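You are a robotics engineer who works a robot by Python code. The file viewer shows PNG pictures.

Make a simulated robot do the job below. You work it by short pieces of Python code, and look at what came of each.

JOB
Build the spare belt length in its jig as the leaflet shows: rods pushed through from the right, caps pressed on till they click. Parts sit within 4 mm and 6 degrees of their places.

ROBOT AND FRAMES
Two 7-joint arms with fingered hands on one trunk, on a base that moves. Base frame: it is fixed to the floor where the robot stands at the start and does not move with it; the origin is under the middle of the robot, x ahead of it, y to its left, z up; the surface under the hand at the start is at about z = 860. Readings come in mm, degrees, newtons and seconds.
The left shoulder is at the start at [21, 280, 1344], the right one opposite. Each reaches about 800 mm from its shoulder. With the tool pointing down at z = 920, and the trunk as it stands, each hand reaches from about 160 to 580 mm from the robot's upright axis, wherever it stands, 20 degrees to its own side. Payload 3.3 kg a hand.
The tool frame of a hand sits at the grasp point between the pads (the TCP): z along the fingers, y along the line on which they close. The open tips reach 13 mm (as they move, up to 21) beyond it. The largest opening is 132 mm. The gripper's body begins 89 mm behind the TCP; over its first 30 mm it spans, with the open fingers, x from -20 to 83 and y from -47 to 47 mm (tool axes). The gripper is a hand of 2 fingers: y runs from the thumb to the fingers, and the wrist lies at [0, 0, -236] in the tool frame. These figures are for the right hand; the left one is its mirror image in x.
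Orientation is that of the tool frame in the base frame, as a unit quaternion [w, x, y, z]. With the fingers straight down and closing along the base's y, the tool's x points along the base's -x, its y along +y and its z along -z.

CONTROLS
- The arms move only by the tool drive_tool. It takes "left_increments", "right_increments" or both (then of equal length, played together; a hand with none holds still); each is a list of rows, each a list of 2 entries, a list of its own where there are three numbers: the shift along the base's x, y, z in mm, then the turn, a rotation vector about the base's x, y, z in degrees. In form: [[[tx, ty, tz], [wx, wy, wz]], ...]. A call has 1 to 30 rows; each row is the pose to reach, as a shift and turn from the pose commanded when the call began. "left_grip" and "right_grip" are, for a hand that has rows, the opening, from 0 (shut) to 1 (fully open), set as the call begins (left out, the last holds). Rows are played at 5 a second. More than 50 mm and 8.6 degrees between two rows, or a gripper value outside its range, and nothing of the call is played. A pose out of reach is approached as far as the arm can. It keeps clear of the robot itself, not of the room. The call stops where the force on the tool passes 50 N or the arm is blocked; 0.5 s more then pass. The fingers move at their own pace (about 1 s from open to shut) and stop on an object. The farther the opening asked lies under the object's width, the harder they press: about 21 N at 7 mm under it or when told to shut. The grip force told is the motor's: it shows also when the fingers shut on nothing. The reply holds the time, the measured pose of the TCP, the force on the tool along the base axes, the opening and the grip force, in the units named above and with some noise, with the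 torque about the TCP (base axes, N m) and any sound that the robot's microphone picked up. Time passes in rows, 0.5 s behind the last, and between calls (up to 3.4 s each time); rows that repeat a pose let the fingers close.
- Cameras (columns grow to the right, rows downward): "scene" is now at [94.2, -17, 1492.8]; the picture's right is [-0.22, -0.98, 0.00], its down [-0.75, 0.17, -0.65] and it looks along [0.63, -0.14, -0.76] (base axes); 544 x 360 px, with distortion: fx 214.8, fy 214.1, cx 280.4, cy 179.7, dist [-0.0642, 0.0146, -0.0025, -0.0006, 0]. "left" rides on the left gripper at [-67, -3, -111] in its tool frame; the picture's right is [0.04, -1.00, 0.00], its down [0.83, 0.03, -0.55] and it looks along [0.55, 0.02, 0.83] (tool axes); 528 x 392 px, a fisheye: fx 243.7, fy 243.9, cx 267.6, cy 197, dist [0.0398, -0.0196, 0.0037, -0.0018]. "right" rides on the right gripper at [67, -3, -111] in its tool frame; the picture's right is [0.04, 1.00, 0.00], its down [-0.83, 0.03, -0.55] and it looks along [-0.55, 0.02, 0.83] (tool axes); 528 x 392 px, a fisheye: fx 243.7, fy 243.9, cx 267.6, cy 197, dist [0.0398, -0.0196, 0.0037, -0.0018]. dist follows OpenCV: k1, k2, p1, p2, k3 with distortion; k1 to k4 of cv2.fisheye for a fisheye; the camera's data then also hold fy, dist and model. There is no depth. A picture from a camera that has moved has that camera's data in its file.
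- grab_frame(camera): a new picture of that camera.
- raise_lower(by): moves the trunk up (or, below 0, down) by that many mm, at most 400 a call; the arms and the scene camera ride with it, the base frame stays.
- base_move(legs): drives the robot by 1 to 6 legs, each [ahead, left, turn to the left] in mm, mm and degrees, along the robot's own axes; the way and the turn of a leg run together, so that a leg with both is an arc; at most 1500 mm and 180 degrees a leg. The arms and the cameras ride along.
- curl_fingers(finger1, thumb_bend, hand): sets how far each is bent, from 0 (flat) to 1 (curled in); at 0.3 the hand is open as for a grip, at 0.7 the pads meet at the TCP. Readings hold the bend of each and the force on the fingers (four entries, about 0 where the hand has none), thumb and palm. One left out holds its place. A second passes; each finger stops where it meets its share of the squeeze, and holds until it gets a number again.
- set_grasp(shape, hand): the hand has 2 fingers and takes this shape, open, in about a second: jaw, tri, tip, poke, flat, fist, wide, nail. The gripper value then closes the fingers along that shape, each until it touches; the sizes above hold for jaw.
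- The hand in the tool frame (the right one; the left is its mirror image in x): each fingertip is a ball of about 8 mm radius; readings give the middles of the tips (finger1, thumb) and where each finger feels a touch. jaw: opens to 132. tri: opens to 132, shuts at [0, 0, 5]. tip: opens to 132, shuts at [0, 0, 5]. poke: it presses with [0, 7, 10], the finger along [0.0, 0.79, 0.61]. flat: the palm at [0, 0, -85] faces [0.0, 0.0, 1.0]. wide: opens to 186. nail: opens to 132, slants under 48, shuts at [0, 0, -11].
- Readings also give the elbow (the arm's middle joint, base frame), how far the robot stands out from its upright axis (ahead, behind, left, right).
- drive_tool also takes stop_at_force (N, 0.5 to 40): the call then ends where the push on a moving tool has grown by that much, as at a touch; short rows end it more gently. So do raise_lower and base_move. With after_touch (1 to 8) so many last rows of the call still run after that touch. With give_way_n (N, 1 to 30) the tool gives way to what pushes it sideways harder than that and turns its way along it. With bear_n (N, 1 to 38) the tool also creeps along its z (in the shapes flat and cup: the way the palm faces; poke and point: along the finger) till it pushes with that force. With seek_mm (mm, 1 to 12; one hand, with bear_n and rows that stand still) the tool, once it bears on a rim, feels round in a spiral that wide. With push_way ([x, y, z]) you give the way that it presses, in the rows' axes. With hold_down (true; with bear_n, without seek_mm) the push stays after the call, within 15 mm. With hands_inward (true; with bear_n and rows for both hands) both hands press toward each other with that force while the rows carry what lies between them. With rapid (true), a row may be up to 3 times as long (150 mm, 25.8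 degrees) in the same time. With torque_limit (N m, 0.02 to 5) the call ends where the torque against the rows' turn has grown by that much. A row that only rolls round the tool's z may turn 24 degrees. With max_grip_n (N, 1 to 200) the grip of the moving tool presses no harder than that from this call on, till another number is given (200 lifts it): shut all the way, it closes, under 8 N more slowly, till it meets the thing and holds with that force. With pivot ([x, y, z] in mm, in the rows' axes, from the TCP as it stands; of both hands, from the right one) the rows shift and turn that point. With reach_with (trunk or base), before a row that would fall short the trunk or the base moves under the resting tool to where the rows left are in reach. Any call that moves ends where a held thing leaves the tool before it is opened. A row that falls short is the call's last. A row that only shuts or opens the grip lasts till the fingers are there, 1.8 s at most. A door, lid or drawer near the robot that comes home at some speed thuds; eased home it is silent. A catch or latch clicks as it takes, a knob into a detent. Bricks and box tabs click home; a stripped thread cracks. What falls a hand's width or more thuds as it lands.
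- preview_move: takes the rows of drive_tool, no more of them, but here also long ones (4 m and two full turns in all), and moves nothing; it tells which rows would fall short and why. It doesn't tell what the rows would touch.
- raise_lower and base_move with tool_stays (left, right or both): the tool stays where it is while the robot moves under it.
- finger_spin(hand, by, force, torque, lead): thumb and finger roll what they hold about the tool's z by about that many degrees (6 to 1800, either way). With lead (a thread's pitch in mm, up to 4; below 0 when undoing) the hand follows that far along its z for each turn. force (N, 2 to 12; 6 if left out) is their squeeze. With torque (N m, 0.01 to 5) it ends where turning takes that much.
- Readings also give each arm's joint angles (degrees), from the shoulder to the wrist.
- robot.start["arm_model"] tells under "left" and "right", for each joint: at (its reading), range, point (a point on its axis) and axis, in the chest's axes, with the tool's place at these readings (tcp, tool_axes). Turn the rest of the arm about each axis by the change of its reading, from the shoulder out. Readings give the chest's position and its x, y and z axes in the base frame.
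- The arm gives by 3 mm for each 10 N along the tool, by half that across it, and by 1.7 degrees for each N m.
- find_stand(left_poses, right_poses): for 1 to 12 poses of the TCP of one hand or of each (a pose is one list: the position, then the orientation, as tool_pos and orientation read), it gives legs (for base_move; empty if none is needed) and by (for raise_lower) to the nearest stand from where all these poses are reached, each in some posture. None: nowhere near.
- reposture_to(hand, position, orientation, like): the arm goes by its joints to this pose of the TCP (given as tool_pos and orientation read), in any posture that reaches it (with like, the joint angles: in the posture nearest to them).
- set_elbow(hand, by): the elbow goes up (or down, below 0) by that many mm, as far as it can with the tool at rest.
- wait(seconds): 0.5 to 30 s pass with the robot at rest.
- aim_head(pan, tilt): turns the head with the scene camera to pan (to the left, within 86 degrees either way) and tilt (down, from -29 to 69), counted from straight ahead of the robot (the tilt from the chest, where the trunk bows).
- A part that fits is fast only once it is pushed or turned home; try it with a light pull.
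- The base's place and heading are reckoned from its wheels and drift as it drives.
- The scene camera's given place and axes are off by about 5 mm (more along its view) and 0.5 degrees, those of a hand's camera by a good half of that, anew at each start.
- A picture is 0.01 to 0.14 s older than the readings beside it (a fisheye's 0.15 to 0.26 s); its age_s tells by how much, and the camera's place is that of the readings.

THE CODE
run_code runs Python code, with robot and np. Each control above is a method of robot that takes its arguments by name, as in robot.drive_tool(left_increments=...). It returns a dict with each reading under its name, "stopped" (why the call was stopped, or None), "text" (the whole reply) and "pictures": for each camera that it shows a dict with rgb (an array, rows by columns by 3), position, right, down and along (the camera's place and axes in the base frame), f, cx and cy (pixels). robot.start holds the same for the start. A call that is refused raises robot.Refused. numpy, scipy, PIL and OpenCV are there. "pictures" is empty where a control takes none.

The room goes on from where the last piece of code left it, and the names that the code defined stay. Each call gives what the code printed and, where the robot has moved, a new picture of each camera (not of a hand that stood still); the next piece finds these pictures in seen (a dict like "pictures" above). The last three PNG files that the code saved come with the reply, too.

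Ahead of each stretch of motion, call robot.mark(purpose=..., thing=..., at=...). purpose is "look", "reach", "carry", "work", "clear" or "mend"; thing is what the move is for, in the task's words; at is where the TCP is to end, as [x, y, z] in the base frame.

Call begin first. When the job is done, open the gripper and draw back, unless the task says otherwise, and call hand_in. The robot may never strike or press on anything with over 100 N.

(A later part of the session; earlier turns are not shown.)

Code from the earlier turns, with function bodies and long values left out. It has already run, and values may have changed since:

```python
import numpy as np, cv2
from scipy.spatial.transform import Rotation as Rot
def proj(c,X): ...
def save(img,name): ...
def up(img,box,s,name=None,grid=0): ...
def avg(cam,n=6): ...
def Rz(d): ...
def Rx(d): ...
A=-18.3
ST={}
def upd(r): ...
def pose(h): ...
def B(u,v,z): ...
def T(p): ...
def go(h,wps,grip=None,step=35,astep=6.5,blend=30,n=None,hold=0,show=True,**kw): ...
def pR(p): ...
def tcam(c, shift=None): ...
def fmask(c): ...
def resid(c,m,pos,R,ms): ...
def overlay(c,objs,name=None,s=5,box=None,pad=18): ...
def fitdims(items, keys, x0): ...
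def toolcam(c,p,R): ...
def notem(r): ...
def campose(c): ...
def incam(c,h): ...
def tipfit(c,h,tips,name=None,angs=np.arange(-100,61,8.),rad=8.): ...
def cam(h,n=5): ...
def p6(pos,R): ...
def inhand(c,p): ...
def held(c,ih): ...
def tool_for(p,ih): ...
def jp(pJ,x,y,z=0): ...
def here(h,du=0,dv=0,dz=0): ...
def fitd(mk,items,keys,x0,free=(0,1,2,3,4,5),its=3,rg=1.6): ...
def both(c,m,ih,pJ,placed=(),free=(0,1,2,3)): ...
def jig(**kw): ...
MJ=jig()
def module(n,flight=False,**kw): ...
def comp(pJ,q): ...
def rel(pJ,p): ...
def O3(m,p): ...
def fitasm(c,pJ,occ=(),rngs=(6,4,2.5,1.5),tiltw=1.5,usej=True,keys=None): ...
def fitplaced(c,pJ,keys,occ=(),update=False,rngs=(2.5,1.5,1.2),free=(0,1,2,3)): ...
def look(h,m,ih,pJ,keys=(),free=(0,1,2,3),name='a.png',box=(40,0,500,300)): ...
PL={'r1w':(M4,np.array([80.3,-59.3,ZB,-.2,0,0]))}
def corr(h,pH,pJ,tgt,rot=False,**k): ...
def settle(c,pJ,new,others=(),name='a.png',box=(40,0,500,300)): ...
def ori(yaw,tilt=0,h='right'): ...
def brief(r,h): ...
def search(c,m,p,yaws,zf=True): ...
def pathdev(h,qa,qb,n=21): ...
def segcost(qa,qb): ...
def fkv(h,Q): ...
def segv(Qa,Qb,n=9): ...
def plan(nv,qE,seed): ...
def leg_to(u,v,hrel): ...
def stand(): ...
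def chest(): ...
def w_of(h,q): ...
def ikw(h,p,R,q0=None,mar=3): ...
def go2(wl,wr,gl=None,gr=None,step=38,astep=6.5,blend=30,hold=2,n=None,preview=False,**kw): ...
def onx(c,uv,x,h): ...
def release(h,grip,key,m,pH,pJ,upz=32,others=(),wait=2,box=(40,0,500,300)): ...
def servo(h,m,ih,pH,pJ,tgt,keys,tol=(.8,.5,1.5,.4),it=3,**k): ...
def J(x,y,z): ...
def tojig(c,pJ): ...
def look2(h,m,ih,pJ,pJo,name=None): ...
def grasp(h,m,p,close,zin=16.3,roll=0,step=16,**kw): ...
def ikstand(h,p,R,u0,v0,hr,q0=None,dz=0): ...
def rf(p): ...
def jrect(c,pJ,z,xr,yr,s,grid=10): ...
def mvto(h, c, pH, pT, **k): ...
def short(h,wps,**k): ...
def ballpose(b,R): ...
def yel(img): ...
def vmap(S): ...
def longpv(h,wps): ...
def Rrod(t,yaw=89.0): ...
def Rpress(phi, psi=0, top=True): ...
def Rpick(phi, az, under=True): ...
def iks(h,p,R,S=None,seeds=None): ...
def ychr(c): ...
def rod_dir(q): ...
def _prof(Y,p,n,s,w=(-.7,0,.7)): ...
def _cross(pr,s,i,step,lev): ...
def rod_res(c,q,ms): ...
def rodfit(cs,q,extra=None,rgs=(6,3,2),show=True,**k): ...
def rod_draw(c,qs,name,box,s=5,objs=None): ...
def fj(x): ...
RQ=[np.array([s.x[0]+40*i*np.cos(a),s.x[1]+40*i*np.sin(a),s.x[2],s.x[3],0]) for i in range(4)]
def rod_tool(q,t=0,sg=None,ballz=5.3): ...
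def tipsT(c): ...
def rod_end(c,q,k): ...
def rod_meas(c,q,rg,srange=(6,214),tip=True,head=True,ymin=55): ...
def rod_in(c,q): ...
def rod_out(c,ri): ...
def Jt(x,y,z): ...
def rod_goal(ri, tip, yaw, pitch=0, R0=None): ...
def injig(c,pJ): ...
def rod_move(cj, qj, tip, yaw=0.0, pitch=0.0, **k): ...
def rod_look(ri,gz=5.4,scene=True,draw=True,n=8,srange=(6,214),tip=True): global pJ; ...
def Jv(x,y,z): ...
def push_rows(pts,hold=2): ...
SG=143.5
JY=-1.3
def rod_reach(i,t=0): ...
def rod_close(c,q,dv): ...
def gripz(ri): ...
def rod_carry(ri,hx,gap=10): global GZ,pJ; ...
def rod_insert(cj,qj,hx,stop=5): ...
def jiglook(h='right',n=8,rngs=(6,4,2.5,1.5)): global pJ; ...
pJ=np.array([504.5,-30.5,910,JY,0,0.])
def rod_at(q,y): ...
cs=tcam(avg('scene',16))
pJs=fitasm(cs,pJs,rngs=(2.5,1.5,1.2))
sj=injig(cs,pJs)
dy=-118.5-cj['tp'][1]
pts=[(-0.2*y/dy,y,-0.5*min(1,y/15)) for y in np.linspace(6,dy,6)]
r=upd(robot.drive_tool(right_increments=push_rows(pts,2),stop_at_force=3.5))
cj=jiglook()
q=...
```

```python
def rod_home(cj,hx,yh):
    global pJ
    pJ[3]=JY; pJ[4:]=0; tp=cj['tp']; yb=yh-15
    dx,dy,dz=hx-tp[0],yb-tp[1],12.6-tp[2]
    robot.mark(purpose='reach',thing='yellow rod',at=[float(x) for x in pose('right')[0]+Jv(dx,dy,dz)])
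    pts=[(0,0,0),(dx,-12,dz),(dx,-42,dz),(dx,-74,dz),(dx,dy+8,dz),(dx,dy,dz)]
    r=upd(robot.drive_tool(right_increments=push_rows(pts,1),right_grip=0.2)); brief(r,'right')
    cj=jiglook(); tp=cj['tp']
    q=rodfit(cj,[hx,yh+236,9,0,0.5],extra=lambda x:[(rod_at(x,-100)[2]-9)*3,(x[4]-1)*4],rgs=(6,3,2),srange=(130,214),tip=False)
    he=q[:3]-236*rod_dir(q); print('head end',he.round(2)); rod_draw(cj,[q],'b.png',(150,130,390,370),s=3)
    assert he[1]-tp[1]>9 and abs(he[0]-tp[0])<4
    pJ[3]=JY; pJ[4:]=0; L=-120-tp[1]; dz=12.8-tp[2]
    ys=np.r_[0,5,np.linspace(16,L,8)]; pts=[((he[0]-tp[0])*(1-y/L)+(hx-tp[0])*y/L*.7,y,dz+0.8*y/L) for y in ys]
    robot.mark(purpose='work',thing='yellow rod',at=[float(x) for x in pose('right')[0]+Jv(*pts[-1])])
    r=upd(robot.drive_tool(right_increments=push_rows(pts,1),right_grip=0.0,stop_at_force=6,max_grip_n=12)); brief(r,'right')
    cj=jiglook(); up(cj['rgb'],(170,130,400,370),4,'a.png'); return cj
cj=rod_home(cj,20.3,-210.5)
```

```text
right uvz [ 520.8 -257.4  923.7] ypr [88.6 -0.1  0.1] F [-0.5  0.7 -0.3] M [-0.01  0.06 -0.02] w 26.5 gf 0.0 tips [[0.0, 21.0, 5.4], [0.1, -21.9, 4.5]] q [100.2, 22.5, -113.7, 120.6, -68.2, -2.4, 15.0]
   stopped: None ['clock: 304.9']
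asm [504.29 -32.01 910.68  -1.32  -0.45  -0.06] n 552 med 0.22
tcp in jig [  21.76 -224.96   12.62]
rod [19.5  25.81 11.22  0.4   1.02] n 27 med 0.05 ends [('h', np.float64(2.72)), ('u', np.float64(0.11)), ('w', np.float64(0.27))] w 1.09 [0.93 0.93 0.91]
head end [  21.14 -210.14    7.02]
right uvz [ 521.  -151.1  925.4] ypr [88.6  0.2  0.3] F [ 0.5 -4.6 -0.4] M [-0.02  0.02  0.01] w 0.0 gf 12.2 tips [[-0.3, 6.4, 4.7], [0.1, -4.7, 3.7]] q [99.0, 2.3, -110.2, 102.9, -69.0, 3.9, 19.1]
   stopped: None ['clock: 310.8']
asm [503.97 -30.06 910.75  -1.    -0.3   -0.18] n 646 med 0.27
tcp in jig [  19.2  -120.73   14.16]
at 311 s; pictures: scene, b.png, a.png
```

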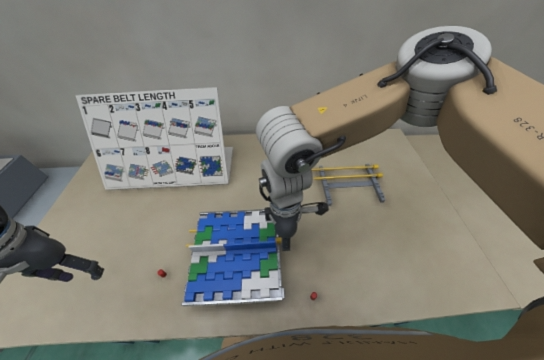

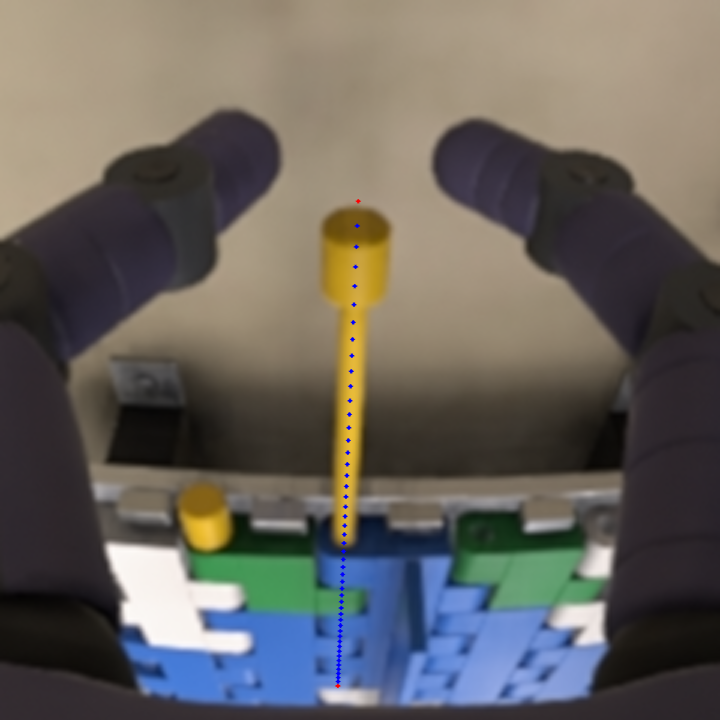

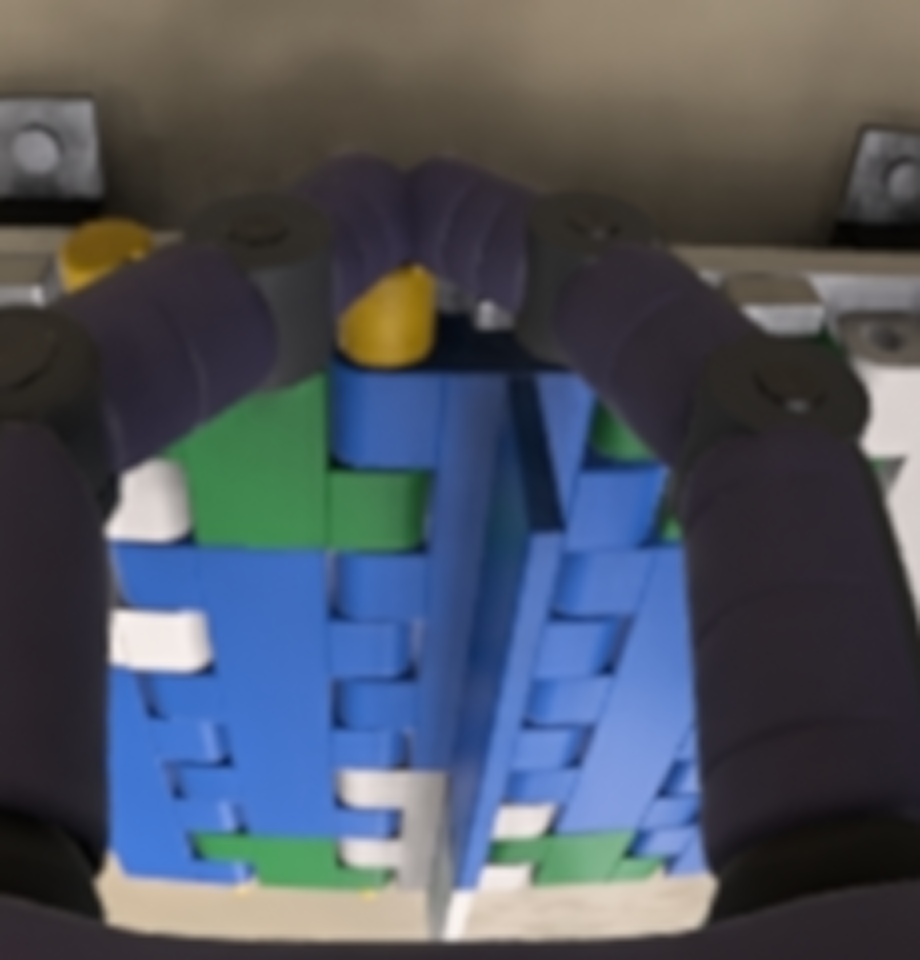

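```python
def rod_reach(i,ts=(0,)):
    for t in ts:
        pg,Rg=rod_tool(RQ[i],t,ballz=4.3)
        wps=[(here('right',2,-22,3),None),(pg+B(-25,40,42),Rg),(pg-Rg[:,2]*24,None),(pg+B(0,0,1),None)]
        t_=short('right',wps+[(pg+B(5,0,-3),None),(pg+B(5,0,32),None)]); print(t,t_)
        if t_.startswith('every'): break
    else: raise RuntimeError('reach')
    robot.mark(purpose='reach',thing='yellow rod',at=[float(x) for x in pg])
    go('right',wps,grip=0.15,step=36,blend=20,hold=3)
    c=cam('right',8); q=rodfit(c,RQ[i],extra=lambda x:[x[4]*5,(x[2]-880)*.1],rgs=(9,5,2.5))
    g=q[:3]-SG*rod_dir(q); bc=c['tp']+c['tR'][:,2]*4.0; print('to go',(g-bc).round(2))
    rod_draw(c,[q],'a.png',(130,0,400,392),s=2.2)
    return c,q,g-bc
def rod_close(c,q,dv):
    go('right',[(here('right',*dv),None)],grip=0.0,n=1,hold=4,max_grip_n=10)
    c=cam('right',8); q=rodfit(c,q,extra=lambda x:[x[4]*2],rgs=(5,2.5)); ri=rod_in(c,q); print('inhand',ri[0].round(2),ri[1].round(3),'gz',round(gripz(ri),2),'touch',ST.get('right_touch'))
    return ri
c,q,dv=rod_reach(2,(3,6,9,12))
if np.abs(dv).max()<4.5:
    ri=rod_close(c,q,dv)
```

```text
3 every row is in reach
right uvz [ 745.4 -413.8  883.2] ypr [88.7 -0.1 -3.3] F [ 0.  -0.  -0.4] M [-0.02  0.03 -0.01] w 19.8 gf 0.0 tips [[0.6, 18.2, 5.0], [-0.4, -18.9, 4.9]] q [92.1, 26.4, -124.7, 53.4, -59.5, 18.5, -48.2]
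   stopped: None ['clock: 314.4']
rod [ 748.68 -270.74  880.29   -1.38   -0.  ] n 50 med 0.02 ends [('t', np.float64(-0.0)), ('u', np.float64(-0.29)), ('w', np.float64(0.29))] w 0.95 [1.09 1.08]
to go [-0.42 -0.43  1.09]
right uvz [ 742.9 -415.1  885.5] ypr [88.7 -0.1 -3.3] F [0.  0.1 0.4] M [ 0.01  0.01 -0.04] w 3.2 gf 10.0 tips [[0.3, 9.8, 5.1], [0.3, -9.6, 4.0]] q [92.4, 26.7, -124.7, 53.8, -59.7, 18.4, -48.2]
   stopped: None ['clock: 315.9']
rod [ 746.55 -271.61  881.04   -1.29    0.  ] n 45 med 0.03 ends [('t', np.float64(-0.0)), ('u', np.float64(-0.4)), ('w', np.float64(0.4))] w 0.97 [1.08 1.09]
inhand [-143.55   -0.03    4.66] [-1.     0.001  0.001] gz 4.48 touch [[-0.6, 3.5, 5.3], [-0.7, -2.9, 5.3]]
at 316 s; pictures: scene, right, a.png
```

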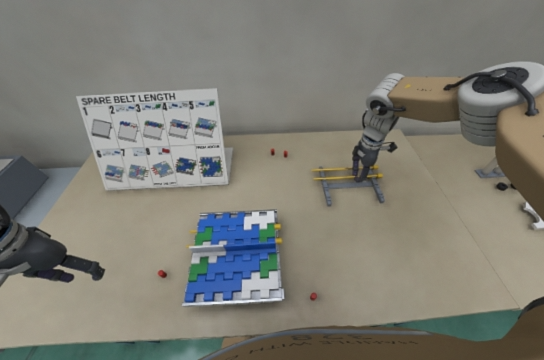

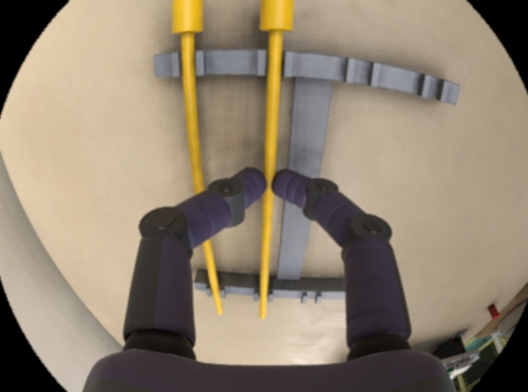

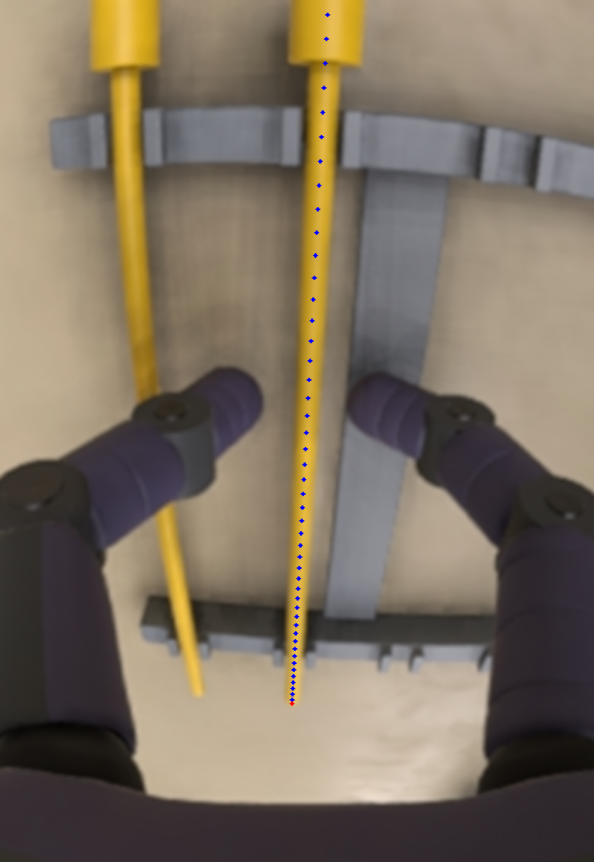

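```python
def rod_carry(ri,hx,gap=10):
    global pJ,GZ,pJs
    GZ=(gripz(ri)+np.mean([t[2] for t in ST['right_touch']]))/2
    pJ=np.array([504.4,-30.5,910,JY,0,0.]); goal=rod_goal(ri,Jt(hx+1,-100-gap,9),JY)
    wps=[(here('right',0,0,28),None),(goal[0]+B(12,-30,2),goal[1]),goal]
    t_=short('right',wps); print(t_); assert t_.startswith('every')
    robot.mark(purpose='carry',thing='yellow rod',at=[float(x) for x in goal[0]])
    go('right',wps,step=32,blend=18,hold=3)
    cj,qj,ri=rod_look(ri,gz=GZ,draw=False)
    cs=tcam(avg('scene',12)); pJs=fitasm(cs,pJs,rngs=(2.5,1.5,1.2)); sj=injig(cs,pJs)
    q1=rodfit([cj,sj],qj,rgs=(2.5,2),ymin=35)
    im=up(cj['rgb'],(215,285,315,360),12,None,grid=10)
    for X in ([hx,-100,9],):
        uv=proj(cj,X); cv2.drawMarker(im,(int((uv[0]-215+.5)*12),int((uv[1]-285+.5)*12)),(255,0,0),cv2.MARKER_CROSS,14,1)
    save(im,'b.png')
    return cj,qj,q1,ri
# the rods have drawn the right-hand modules 1 mm to the left
PL['r3b']=(PL['r3b'][0],np.array([0.25,-39.4,1,0.2,0,0])); PL['r2b']=(PL['r2b'][0],np.array([39.95,0.1,1,0.1,0,0]))
cj,qj,q1,ri=rod_carry(ri,-20.1)
```

```text
every row is in reach
right uvz [ 479.2 -281.7  925.2] ypr [88.6 -0.2  0.3] F [ 0.1  0.1 -0.2] M [ 0.03 -0.01  0.  ] w 2.7 gf 10.3 tips [[0.3, 9.8, 5.1], [0.3, -7.9, 4.5]] q [100.2, 26.0, -114.7, 132.9, -68.8, -7.3, 22.8]
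   stopped: None ['clock: 319.8']
asm [504.18 -30.16 910.89  -1.23  -0.32   0.28] n 433 med 0.2
rod [ -19.5  -108.73   11.33   -0.09    0.23] n 52 med 0.03 ends [('t', np.float64(-0.0)), ('u', np.float64(0.02)), ('w', np.float64(-0.02))] w 0.95 [1.06 1.08]
inhand [-143.2     0.36    4.11] [-1.     0.002 -0.005]
asm [497.38 -30.01 908.58  -0.77  -0.57   0.11] n 974 med 0.22
rod [ -19.51 -108.93   11.44   -0.1     0.67] n 51 med 0.03 ends [('t', np.float64(-0.02)), ('u', np.float64(0.02)), ('w', np.float64(-0.02))] w 0.96 [1.07 1.09]
rod [ -19.51 -108.93   11.44   -0.1     0.67] n 44 med 0.03 ends [('t', np.float64(-0.04)), ('h', np.float64(-0.12))] w 1.53 [1.   1.1  1.12]
at 320 s; pictures: scene, right, b.png
```

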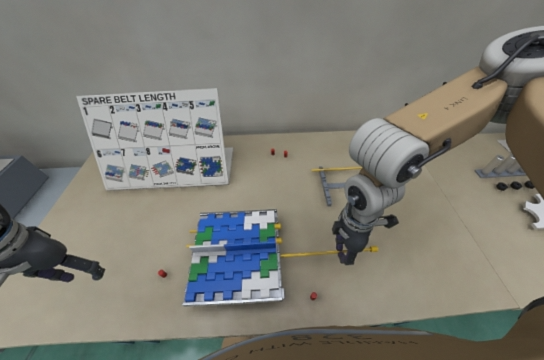

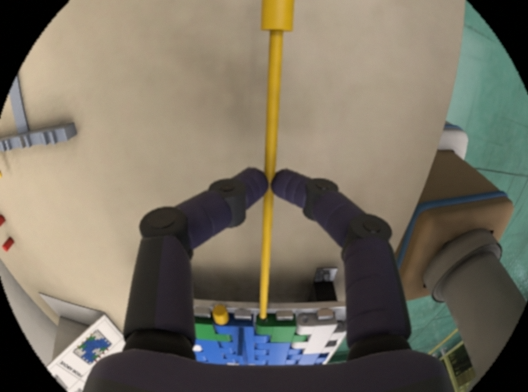

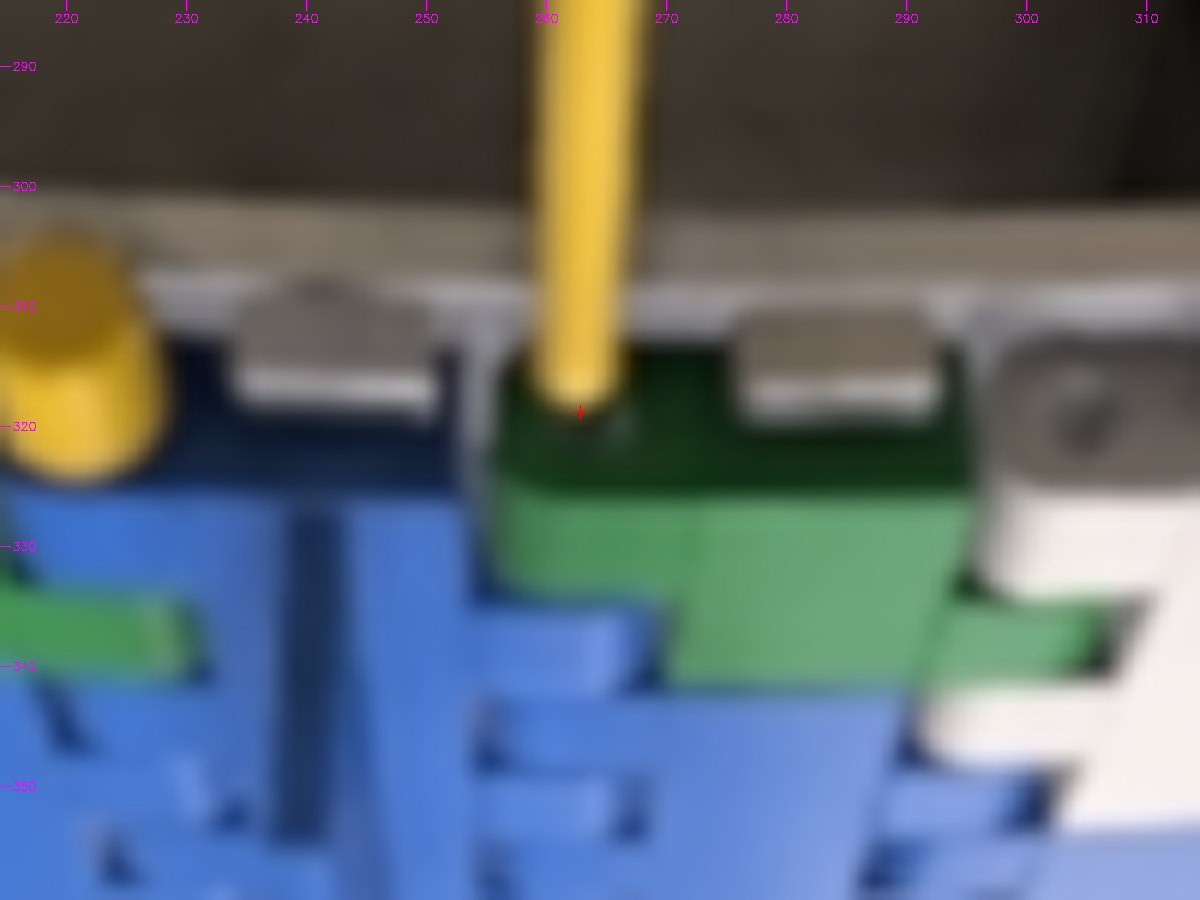

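```python
def rod_insert(cj,qj,hx,stop=3.5,rise=0.3):
    p0,R0=pose('right'); W=pR(pJ)
    p1,R1=rod_move(cj,qj,[hx,-105,8.9],yaw=0.,pitch=0.)
    rv=[float(a) for a in np.degrees(Rot.from_matrix(R1@R0.T).as_rotvec())]
    ty=(cj['tp']+(p1-p0)@(Rz(A)@W))[1]; dy=-119-ty
    d=Rz(A+JY)@np.array([0,1.,0])
    rows=[[[float(a) for a in (p1-p0)*.7],[a*.7 for a in rv]],[[float(a) for a in p1-p0],rv]]
    for y in np.r_[1.5,6,np.linspace(16,dy,9)]:
        rows.append([[float(a) for a in p1-p0+d*y+np.array([0,0,rise*y/dy])],rv])
    rows+=[rows[-1]]*2
    robot.mark(purpose='work',thing='yellow rod',at=[float(x) for x in p0+np.array(rows[-1][0])])
    r=upd(robot.drive_tool(right_increments=rows,stop_at_force=stop)); brief(r,'right'); print(r.get('right_touch'), T(r['right_mean force']) if 'right_mean force' in r else None)
    cj=jiglook()
    q=rodfit(cj,[hx,cj['tp'][1]+143,9,0,0],extra=lambda x:[(rod_at(x,-100)[2]-9)*2,x[4]*2],rgs=(8,4,2.5,2),srange=(130,214),tip=False)
    print('tip y',q[1].round(1),'head end',(q[:3]-236*rod_dir(q)).round(2))
    up(cj['rgb'],(100,0,440,360),2.8,'a.png')
    return r,cj,q
qm=(qj+q1)/2
r,cj,q=rod_insert(cj,qm,-20.2)
```

```text
cmd [-0.45  3.87 -1.36] rot [-0.45  0.    0.1 ]
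right uvz [ 480.5 -272.3  921.7] ypr [88.6  0.3  0.2] F [ 0.2 -1.8  0.7] M [-0.02  0.02  0.  ] w 2.7 gf 10.3 tips [[0.3, 9.8, 5.1], [0.3, -7.9, 4.5]] q [99.5, 23.2, -114.2, 131.1, -69.2, -6.8, 24.1]
   stopped: stopped in row 5 (right hand): the force on the tool changed by as much as was asked; the commanded pose now lies on the row's line, as far along as the tool got ['clock: 321.6', "stopped in row 5 (right hand): the force on the tool changed by as much as was asked; the commanded pose now lies on the row's line, as far along as the tool got"]
[[-0.2, 3.1, 5.9], [-0.2, -3.3, 5.9]] None
asm [504.26 -29.83 910.4   -1.38  -0.62   0.27] n 419 med 0.22
tcp in jig [ -17.8  -242.91   12.65]
rod [ -17.37 -100.      9.     -0.22   -0.  ] n 19 med 0.03 ends [('u', np.float64(0.13)), ('w', np.float64(-0.13))] w 0.93 [1.06 1.07]
tip y -100.0 head end [ -18.26 -336.      9.  ]
at 322 s; pictures: scene, right, a.png
```

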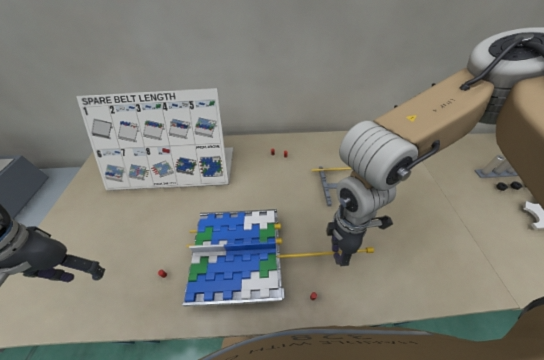

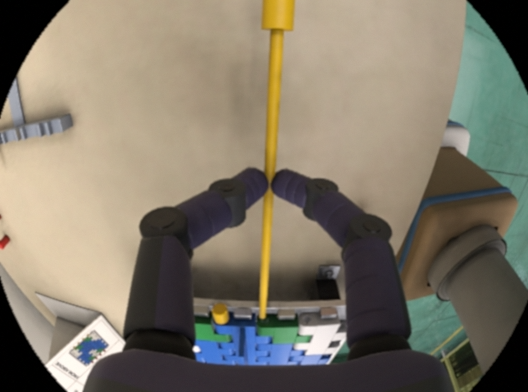

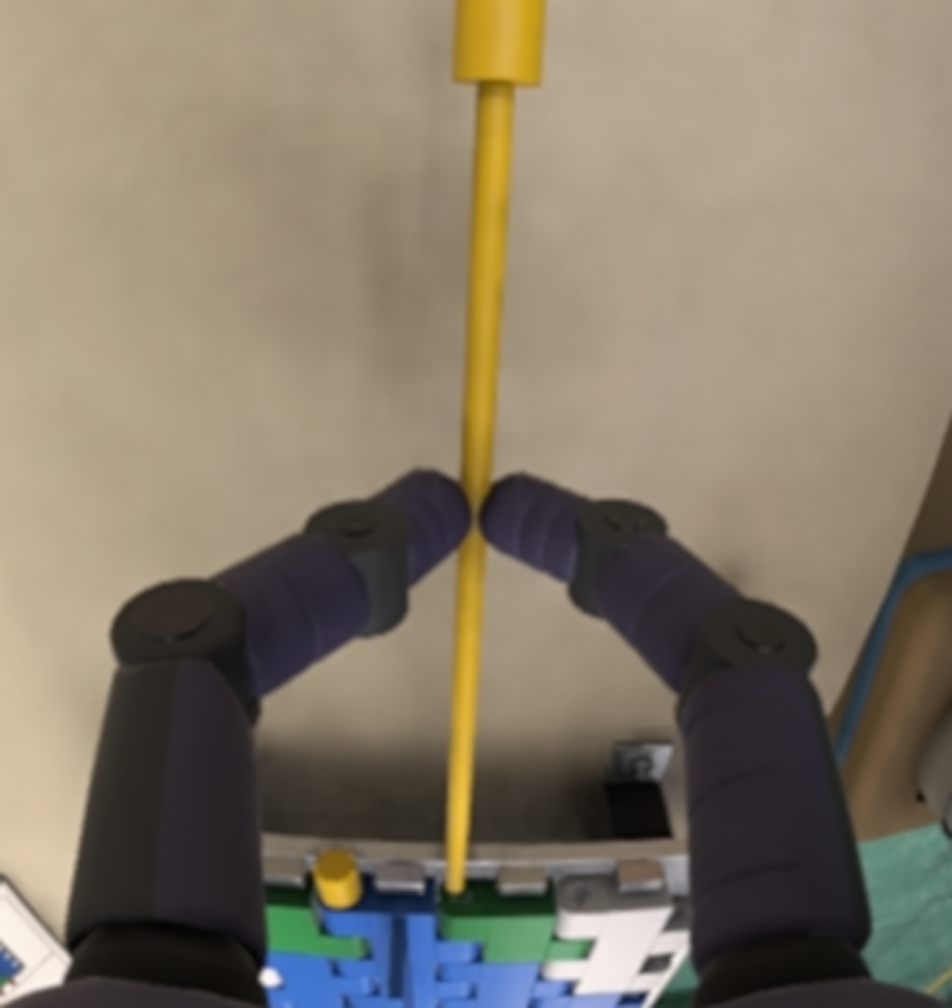

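```python
cj,qj,ri=rod_look(ri,gz=5.3,draw=False)
robot.mark(purpose='mend',thing='yellow rod',at=[float(x) for x in pose('right')[0]+Jv(-2.8,-3,0)])
p0,R0=pose('right'); p1,R1=rod_move(cj,qj,[-20.2,-103,8.9],yaw=0.,pitch=qj[4]*.5)
r=go('right',[(p0+Jv(0,-2.5,0),None),(p1,R1)],n=3,hold=3,blend=1)
cj,qj,ri=rod_look(ri,gz=5.3,draw=False)
im=up(cj['rgb'],(215,285,315,360),12,None,grid=10); uv=proj(cj,[-20.2,-100,9]); cv2.drawMarker(im,(int((uv[0]-215+.5)*12),int((uv[1]-285+.5)*12)),(255,0,0),cv2.MARKER_CROSS,14,1); save(im,'b.png')
```

```text
asm [504.22 -29.79 910.38  -1.35  -0.61   0.28] n 418 med 0.22
rod [ -17.74 -100.2     7.52   -0.15    0.06] n 51 med 0.03 ends [('t', np.float64(-0.0)), ('u', np.float64(0.15)), ('w', np.float64(-0.15))] w 0.96 [1.07 1.08]
inhand [-142.78   -0.08    3.76] [-1.    -0.002 -0.011]
cmd [-2.1  -2.79  1.45] rot [-0.03 -0.    0.15]
right uvz [ 477.5 -275.3  923.8] ypr [89.1  0.4  0.3] F [-0.2  0.3 -0.3] M [-0.02 -0.02 -0.02] w 2.7 gf 9.6 tips [[0.3, 9.8, 5.1], [0.3, -7.9, 4.5]] q [99.7, 23.6, -114.1, 132.1, -69.3, -6.9, 24.2]
   stopped: None ['clock: 322.8']
asm [503.9  -29.44 909.91  -1.2   -0.46   0.36] n 400 med 0.23
rod [ -22.15 -103.24    9.89    0.32   -0.17] n 51 med 0.03 ends [('t', np.float64(-0.0)), ('u', np.float64(0.11)), ('w', np.float64(-0.11))] w 0.96 [1.07 1.08]
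inhand [-143.08    0.24    3.9 ] [-1.     0.001 -0.01 ]
at 323 s; pictures: scene, right, b.png
```

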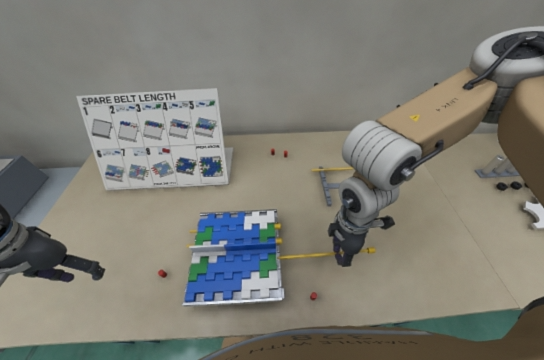

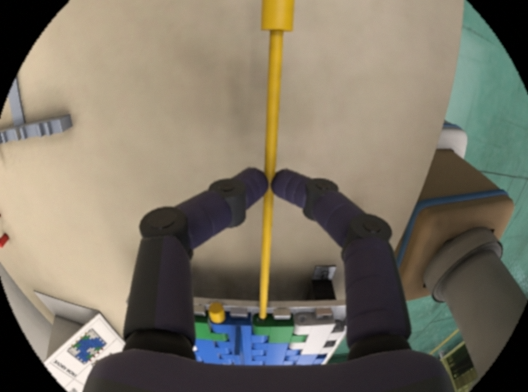

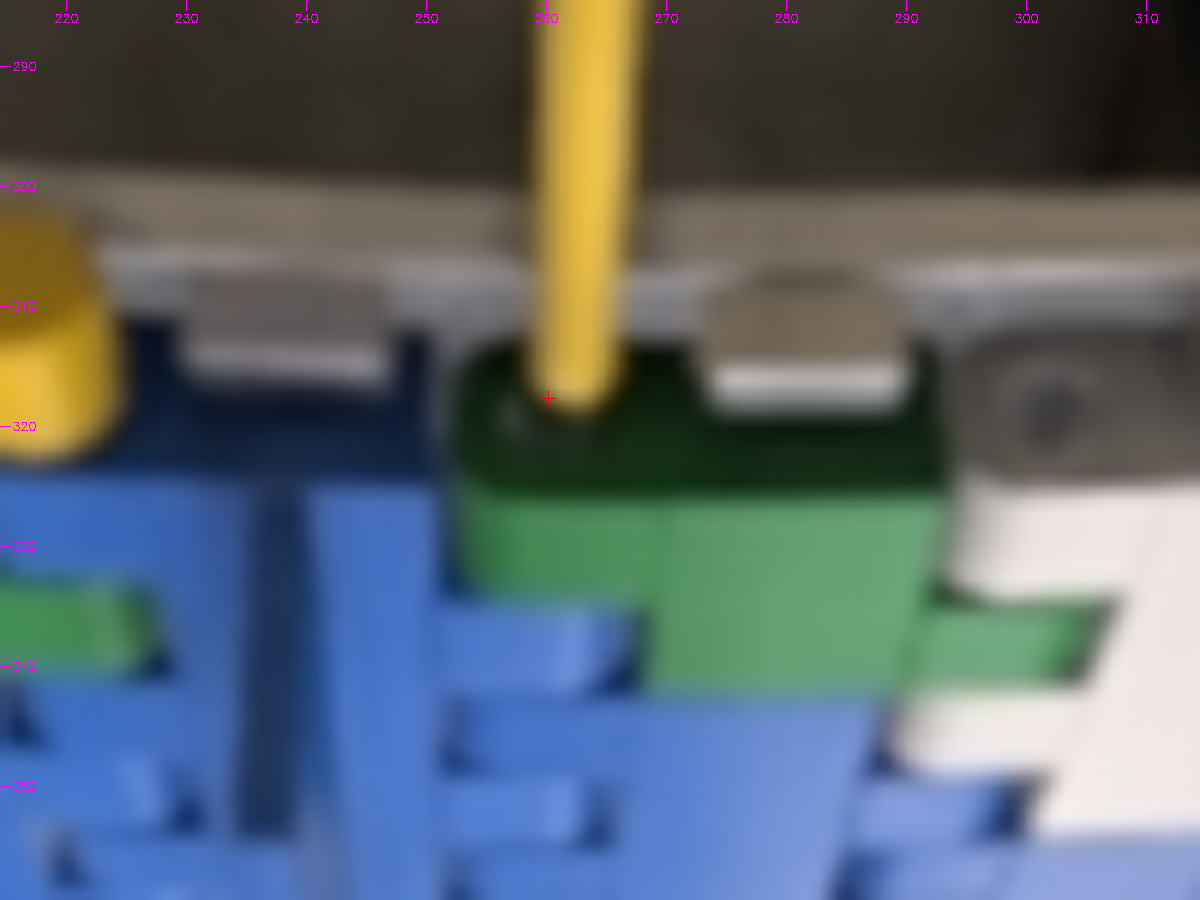

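```python
pJ[3]=JY; pJ[4:]=0
r=upd(robot.drive_tool(right_increments=push_rows([(0.2,1.2,0),(0.4,2.5,0)],2),stop_at_force=3)); brief(r,'right')
cj,qj,ri=rod_look(ri,gz=5.3,draw=False)
im=up(cj['rgb'],(215,285,315,360),12,None,grid=10); uv=proj(cj,[-20.2,-99.2,9]); cv2.drawMarker(im,(int((uv[0]-215+.5)*12),int((uv[1]-285+.5)*12)),(255,0,0),cv2.MARKER_CROSS,14,1); save(im,'b.png')
```

```text
right uvz [ 477.2 -272.5  923.6] ypr [89.1  0.4  0.3] F [-0.6 -0.   0.1] M [-0.02 -0.02  0.  ] w 2.7 gf 10.0 tips [[0.3, 9.8, 5.1], [0.3, -7.9, 4.5]] q [99.7, 23.3, -114.0, 131.6, -69.3, -6.7, 24.0]
   stopped: None ['clock: 323.8']
asm [502.3  -29.55 910.22  -1.4   -0.53   0.41] n 415 med 0.23
rod [ -20.55 -100.41    9.3     0.52   -0.28] n 50 med 0.04 ends [('t', np.float64(-0.0)), ('u', np.float64(0.1)), ('w', np.float64(-0.1))] w 0.95 [1.07 1.08]
inhand [-143.09    0.26    4.06] [-1.     0.001 -0.009]
at 324 s; pictures: scene, b.png
```

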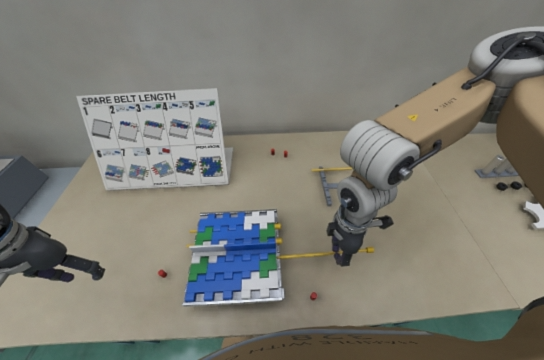

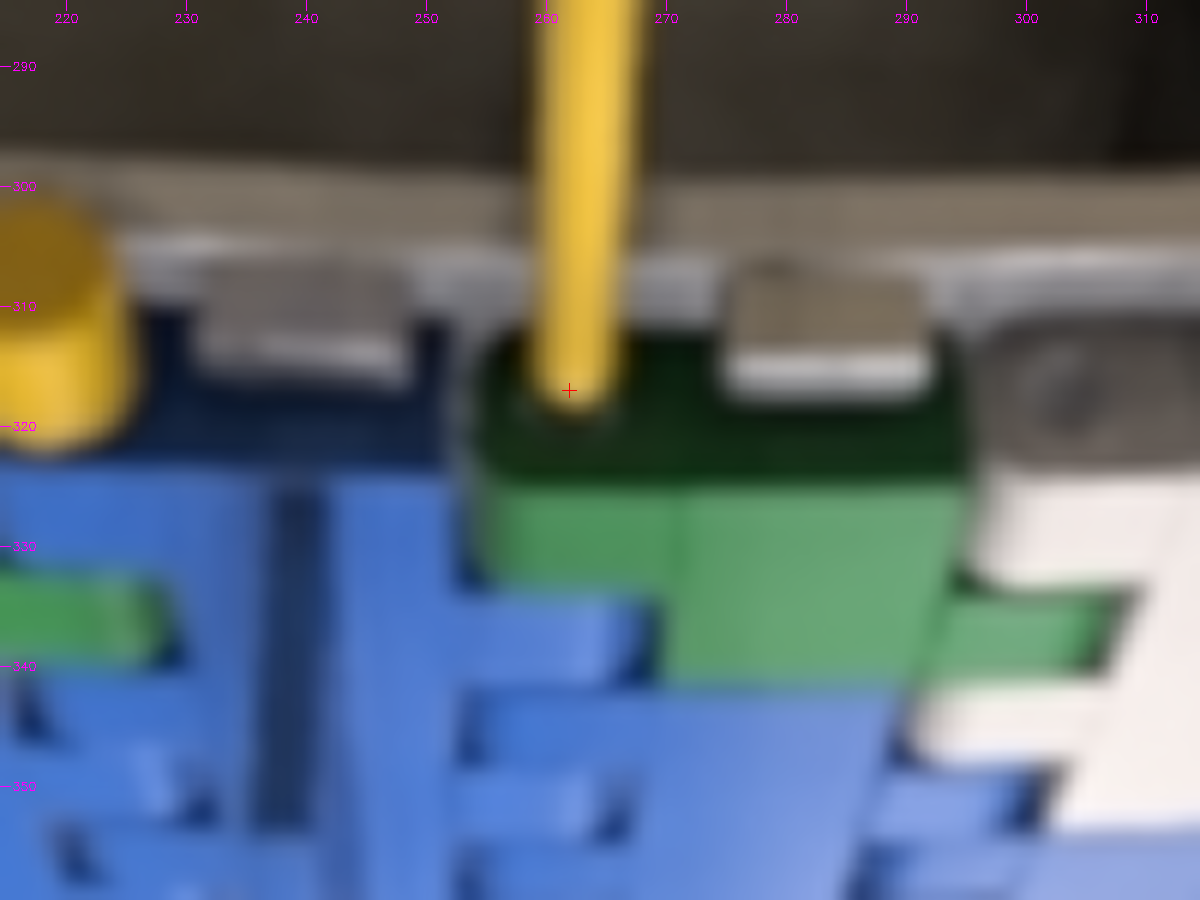

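```python
def rod_push(cj,hx,stop=3.5,dz=0.):
    global pJ
    pJ[3]=JY; pJ[4:]=0; dy=-119-cj['tp'][1]; dx=hx-cj['tp'][0]
    rows=[]
    for y in np.r_[2,6,np.linspace(16,dy,9)]:
        f=np.clip((y-6)/40,0,1); rows.append([[float(a) for a in Jv(dx*f,y,dz*f)],[0,0,0]])
    rows+=[rows[-1]]*2
    robot.mark(purpose='work',thing='yellow rod',at=[float(x) for x in pose('right')[0]+np.array(rows[-1][0])])
    r=upd(robot.drive_tool(right_increments=rows,stop_at_force=stop)); brief(r,'right'); print(r.get('right_touch'), T(r['right_mean force']) if 'right_mean force' in r else None)
    cj=jiglook()
    q=rodfit(cj,[hx,cj['tp'][1]+143,9,0,0],extra=lambda x:[(rod_at(x,-100)[2]-9)*2,x[4]*2],rgs=(8,4,2.5,2),srange=(130,214),tip=False)
    print('tip y',q[1].round(1),'head end',(q[:3]-236*rod_dir(q)).round(2))
    up(cj['rgb'],(100,0,440,360),2.8,'a.png')
    return r,cj,q
r,cj,q=rod_push(cj,-20.0,dz=-0.3)
```

```text
right uvz [ 478.  -147.4  923.9] ypr [88.9  0.4  0.3] F [ 0.   0.5 -0.3] M [-0.05 -0.02  0.  ] w 2.6 gf 10.7 tips [[0.3, 9.8, 5.1], [0.3, -7.9, 4.5]] q [97.3, 0.0, -107.9, 110.1, -71.1, 0.5, 27.8]
   stopped: None ['clock: 329.6']
[[-0.3, 2.5, 6.4], [0.3, -2.4, 6.2]] [ 0.03595431  0.49639429 -0.3       ]
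asm [501.83 -30.53 909.71  -1.6   -0.79   0.01] n 694 med 0.22
tcp in jig [ -20.32 -117.43   14.5 ]
rod [-19.52  25.74   9.    -0.4   -0.  ] n 19 med 0.03 ends [('u', np.float64(0.13)), ('w', np.float64(-0.13))] w 0.97 [1.06 1.07]
tip y 25.7 head end [ -21.15 -210.25    9.  ]
at 330 s; pictures: scene, right, a.png
```

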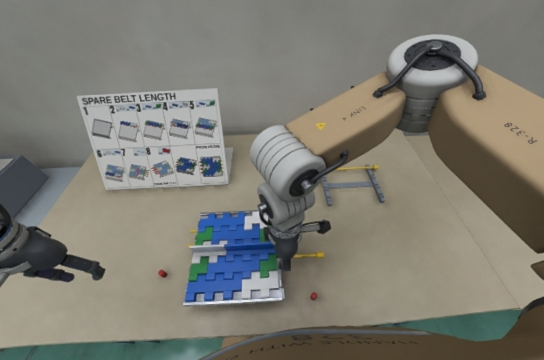

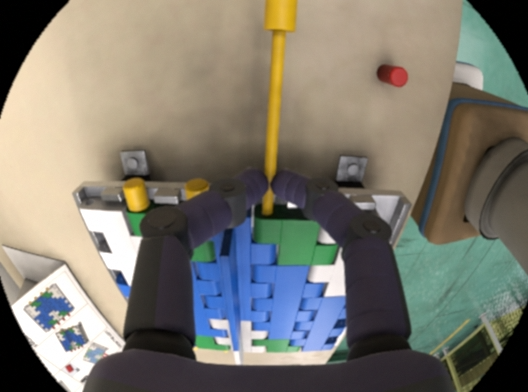

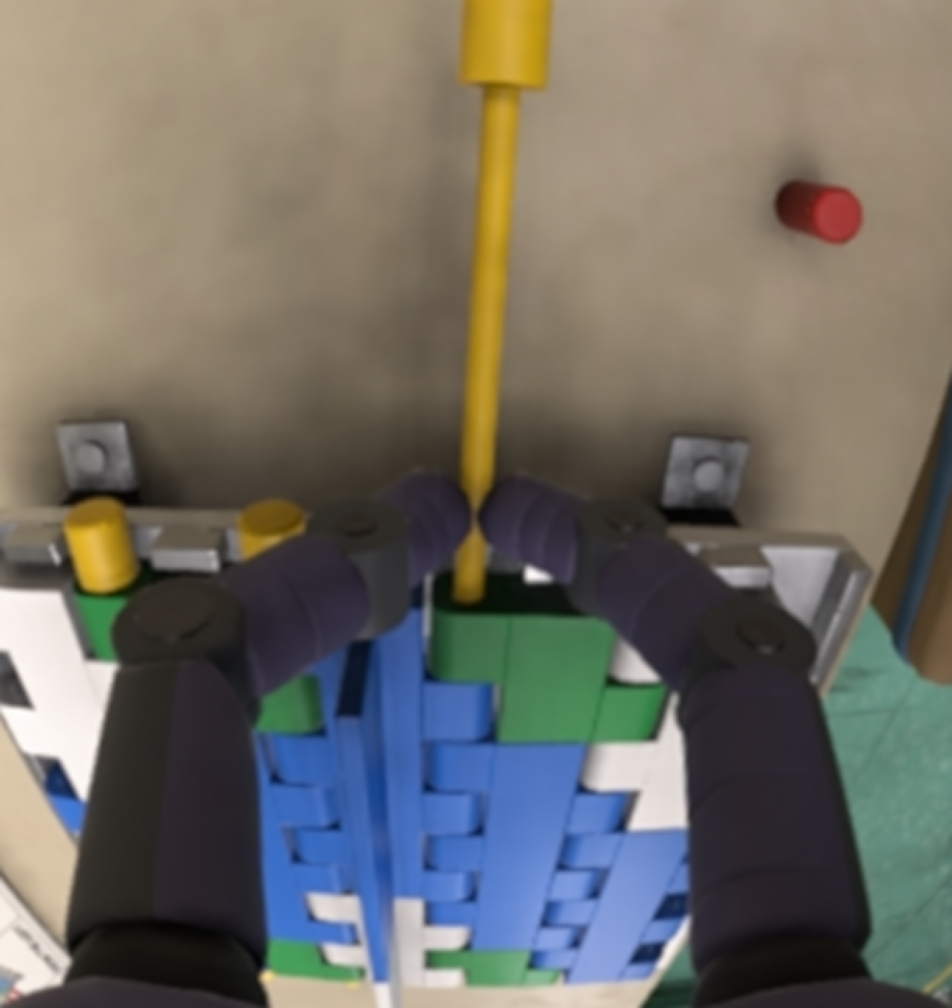

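```python
cj=rod_home(cj,-20.2,-210.3)
```

```text
right uvz [ 476.8 -257.3  920.6] ypr [89.1  0.3  0.2] F [ 0.4 -0.2 -0.7] M [-0.   -0.03  0.  ] w 27.0 gf 0.0 tips [[0.5, 20.6, 4.9], [-0.6, -21.2, 3.4]] q [98.3, 20.1, -112.9, 129.5, -69.8, -6.8, 25.4]
   stopped: None ['clock: 332.0']
asm [503.68 -32.29 908.72  -1.4   -0.5    0.24] n 452 med 0.22
tcp in jig [ -21.26 -225.55   13.03]
rod [-19.95  26.13  11.23  -0.37   1.02] n 25 med 0.04 ends [('h', np.float64(1.71)), ('u', np.float64(0.16)), ('w', np.float64(0.19))] w 1.11 [0.96 0.95 0.92]
head end [ -21.47 -209.82    7.03]
right uvz [ 480.2 -150.8  921.7] ypr [88.9  0.5  0.3] F [-0.6 -1.3 -0.1] M [-0.01  0.03  0.01] w 0.1 gf 5.3 tips [[0.1, 5.2, 4.4], [-0.4, -6.3, 3.6]] q [97.3, 0.4, -109.2, 110.4, -70.0, 0.0, 27.6]
   stopped: None ['clock: 338.1']
asm [503.56 -30.52 910.88  -1.72  -0.64  -0.13] n 685 med 0.22
tcp in jig [ -19.58 -120.98   10.76]
at 338 s; pictures: scene, right, b.png, a.png
```

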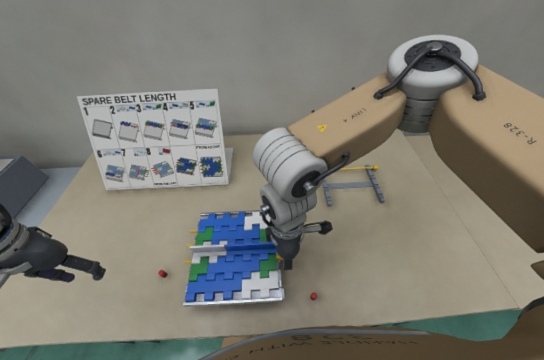

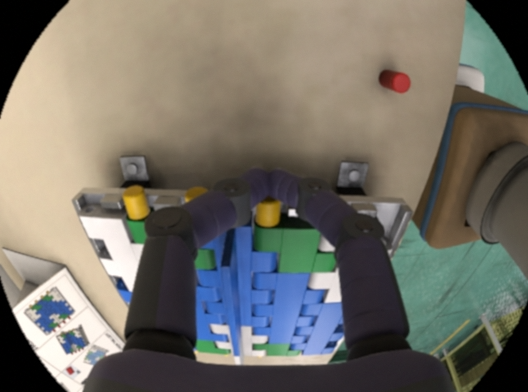

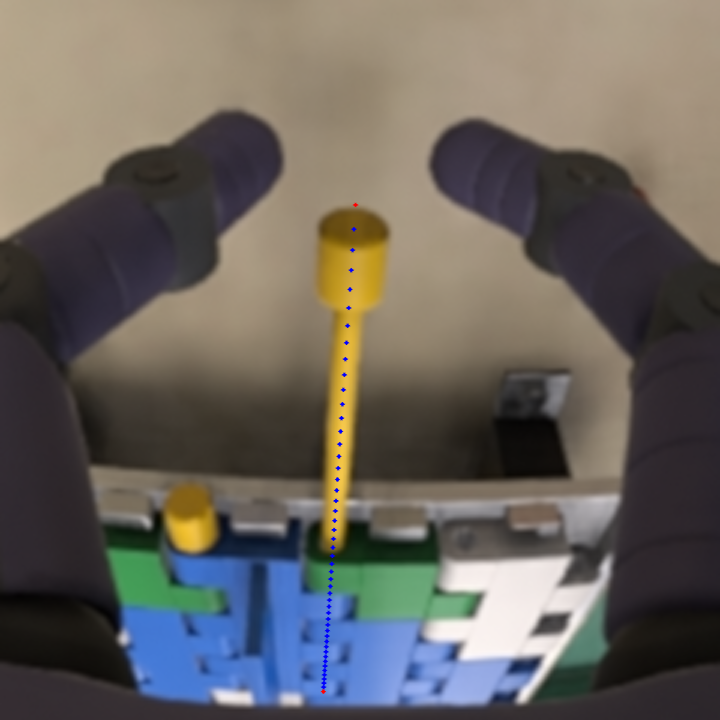

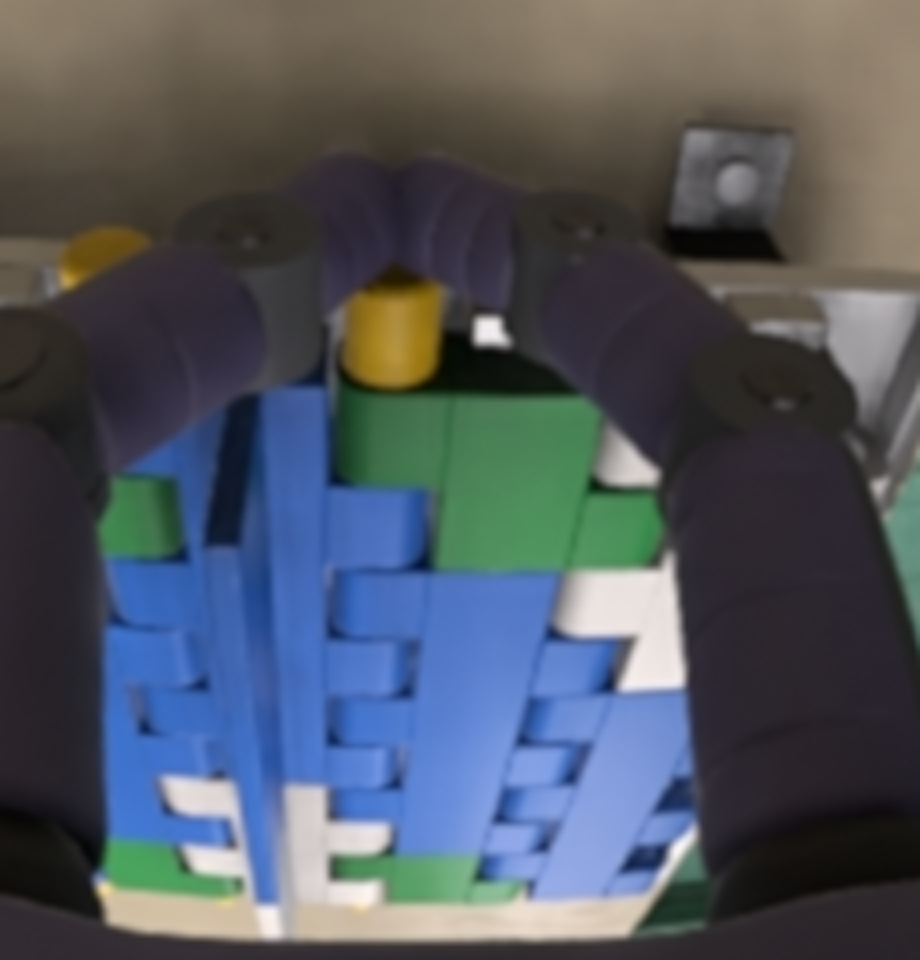

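```python
c,q,dv=rod_reach(3,(9,12,15,18))
if np.abs(dv).max()<4.5:
    ri=rod_close(c,q,dv)
```

```text
9 every row is in reach
right uvz [ 783.  -414.1  885.6] ypr [89.  -0.  -9.3] F [ 0.1 -0.  -0.2] M [ 0.04  0.   -0.02] w 18.6 gf 0.1 tips [[-0.2, 17.7, 5.2], [-0.1, -18.0, 5.3]] q [90.3, 24.1, -124.2, 46.4, -55.4, 16.9, -50.7]
   stopped: None ['clock: 342.5']
rod [ 786.31 -272.87  881.34   -1.31   -0.  ] n 56 med 0.02 ends [('t', np.float64(-0.01)), ('u', np.float64(-0.57)), ('w', np.float64(0.59))] w 0.96 [1.1 1.1]
to go [-0.63 -2.24 -0.31]
right uvz [ 782.4 -416.3  884.1] ypr [89.  -0.  -9.3] F [ 0.1 -0.1  0.4] M [0.02 0.02 0.  ] w 2.0 gf 10.3 tips [[-0.3, 8.1, 4.7], [0.2, -9.1, 3.3]] q [90.3, 24.4, -124.2, 46.4, -55.4, 16.9, -50.9]
   stopped: None ['clock: 343.9']
rod [ 786.26 -272.52  879.25   -1.01   -0.  ] n 52 med 0.03 ends [('t', np.float64(0.0)), ('u', np.float64(-0.45)), ('w', np.float64(0.45))] w 0.99 [1.09 1.1 ]
inhand [-143.81   -0.63    5.06] [-1.    -0.001  0.   ] gz 5.0 touch [[0.2, 3.1, 5.6], [0.1, -3.2, 4.4]]
at 344 s; pictures: scene, right, a.png
```

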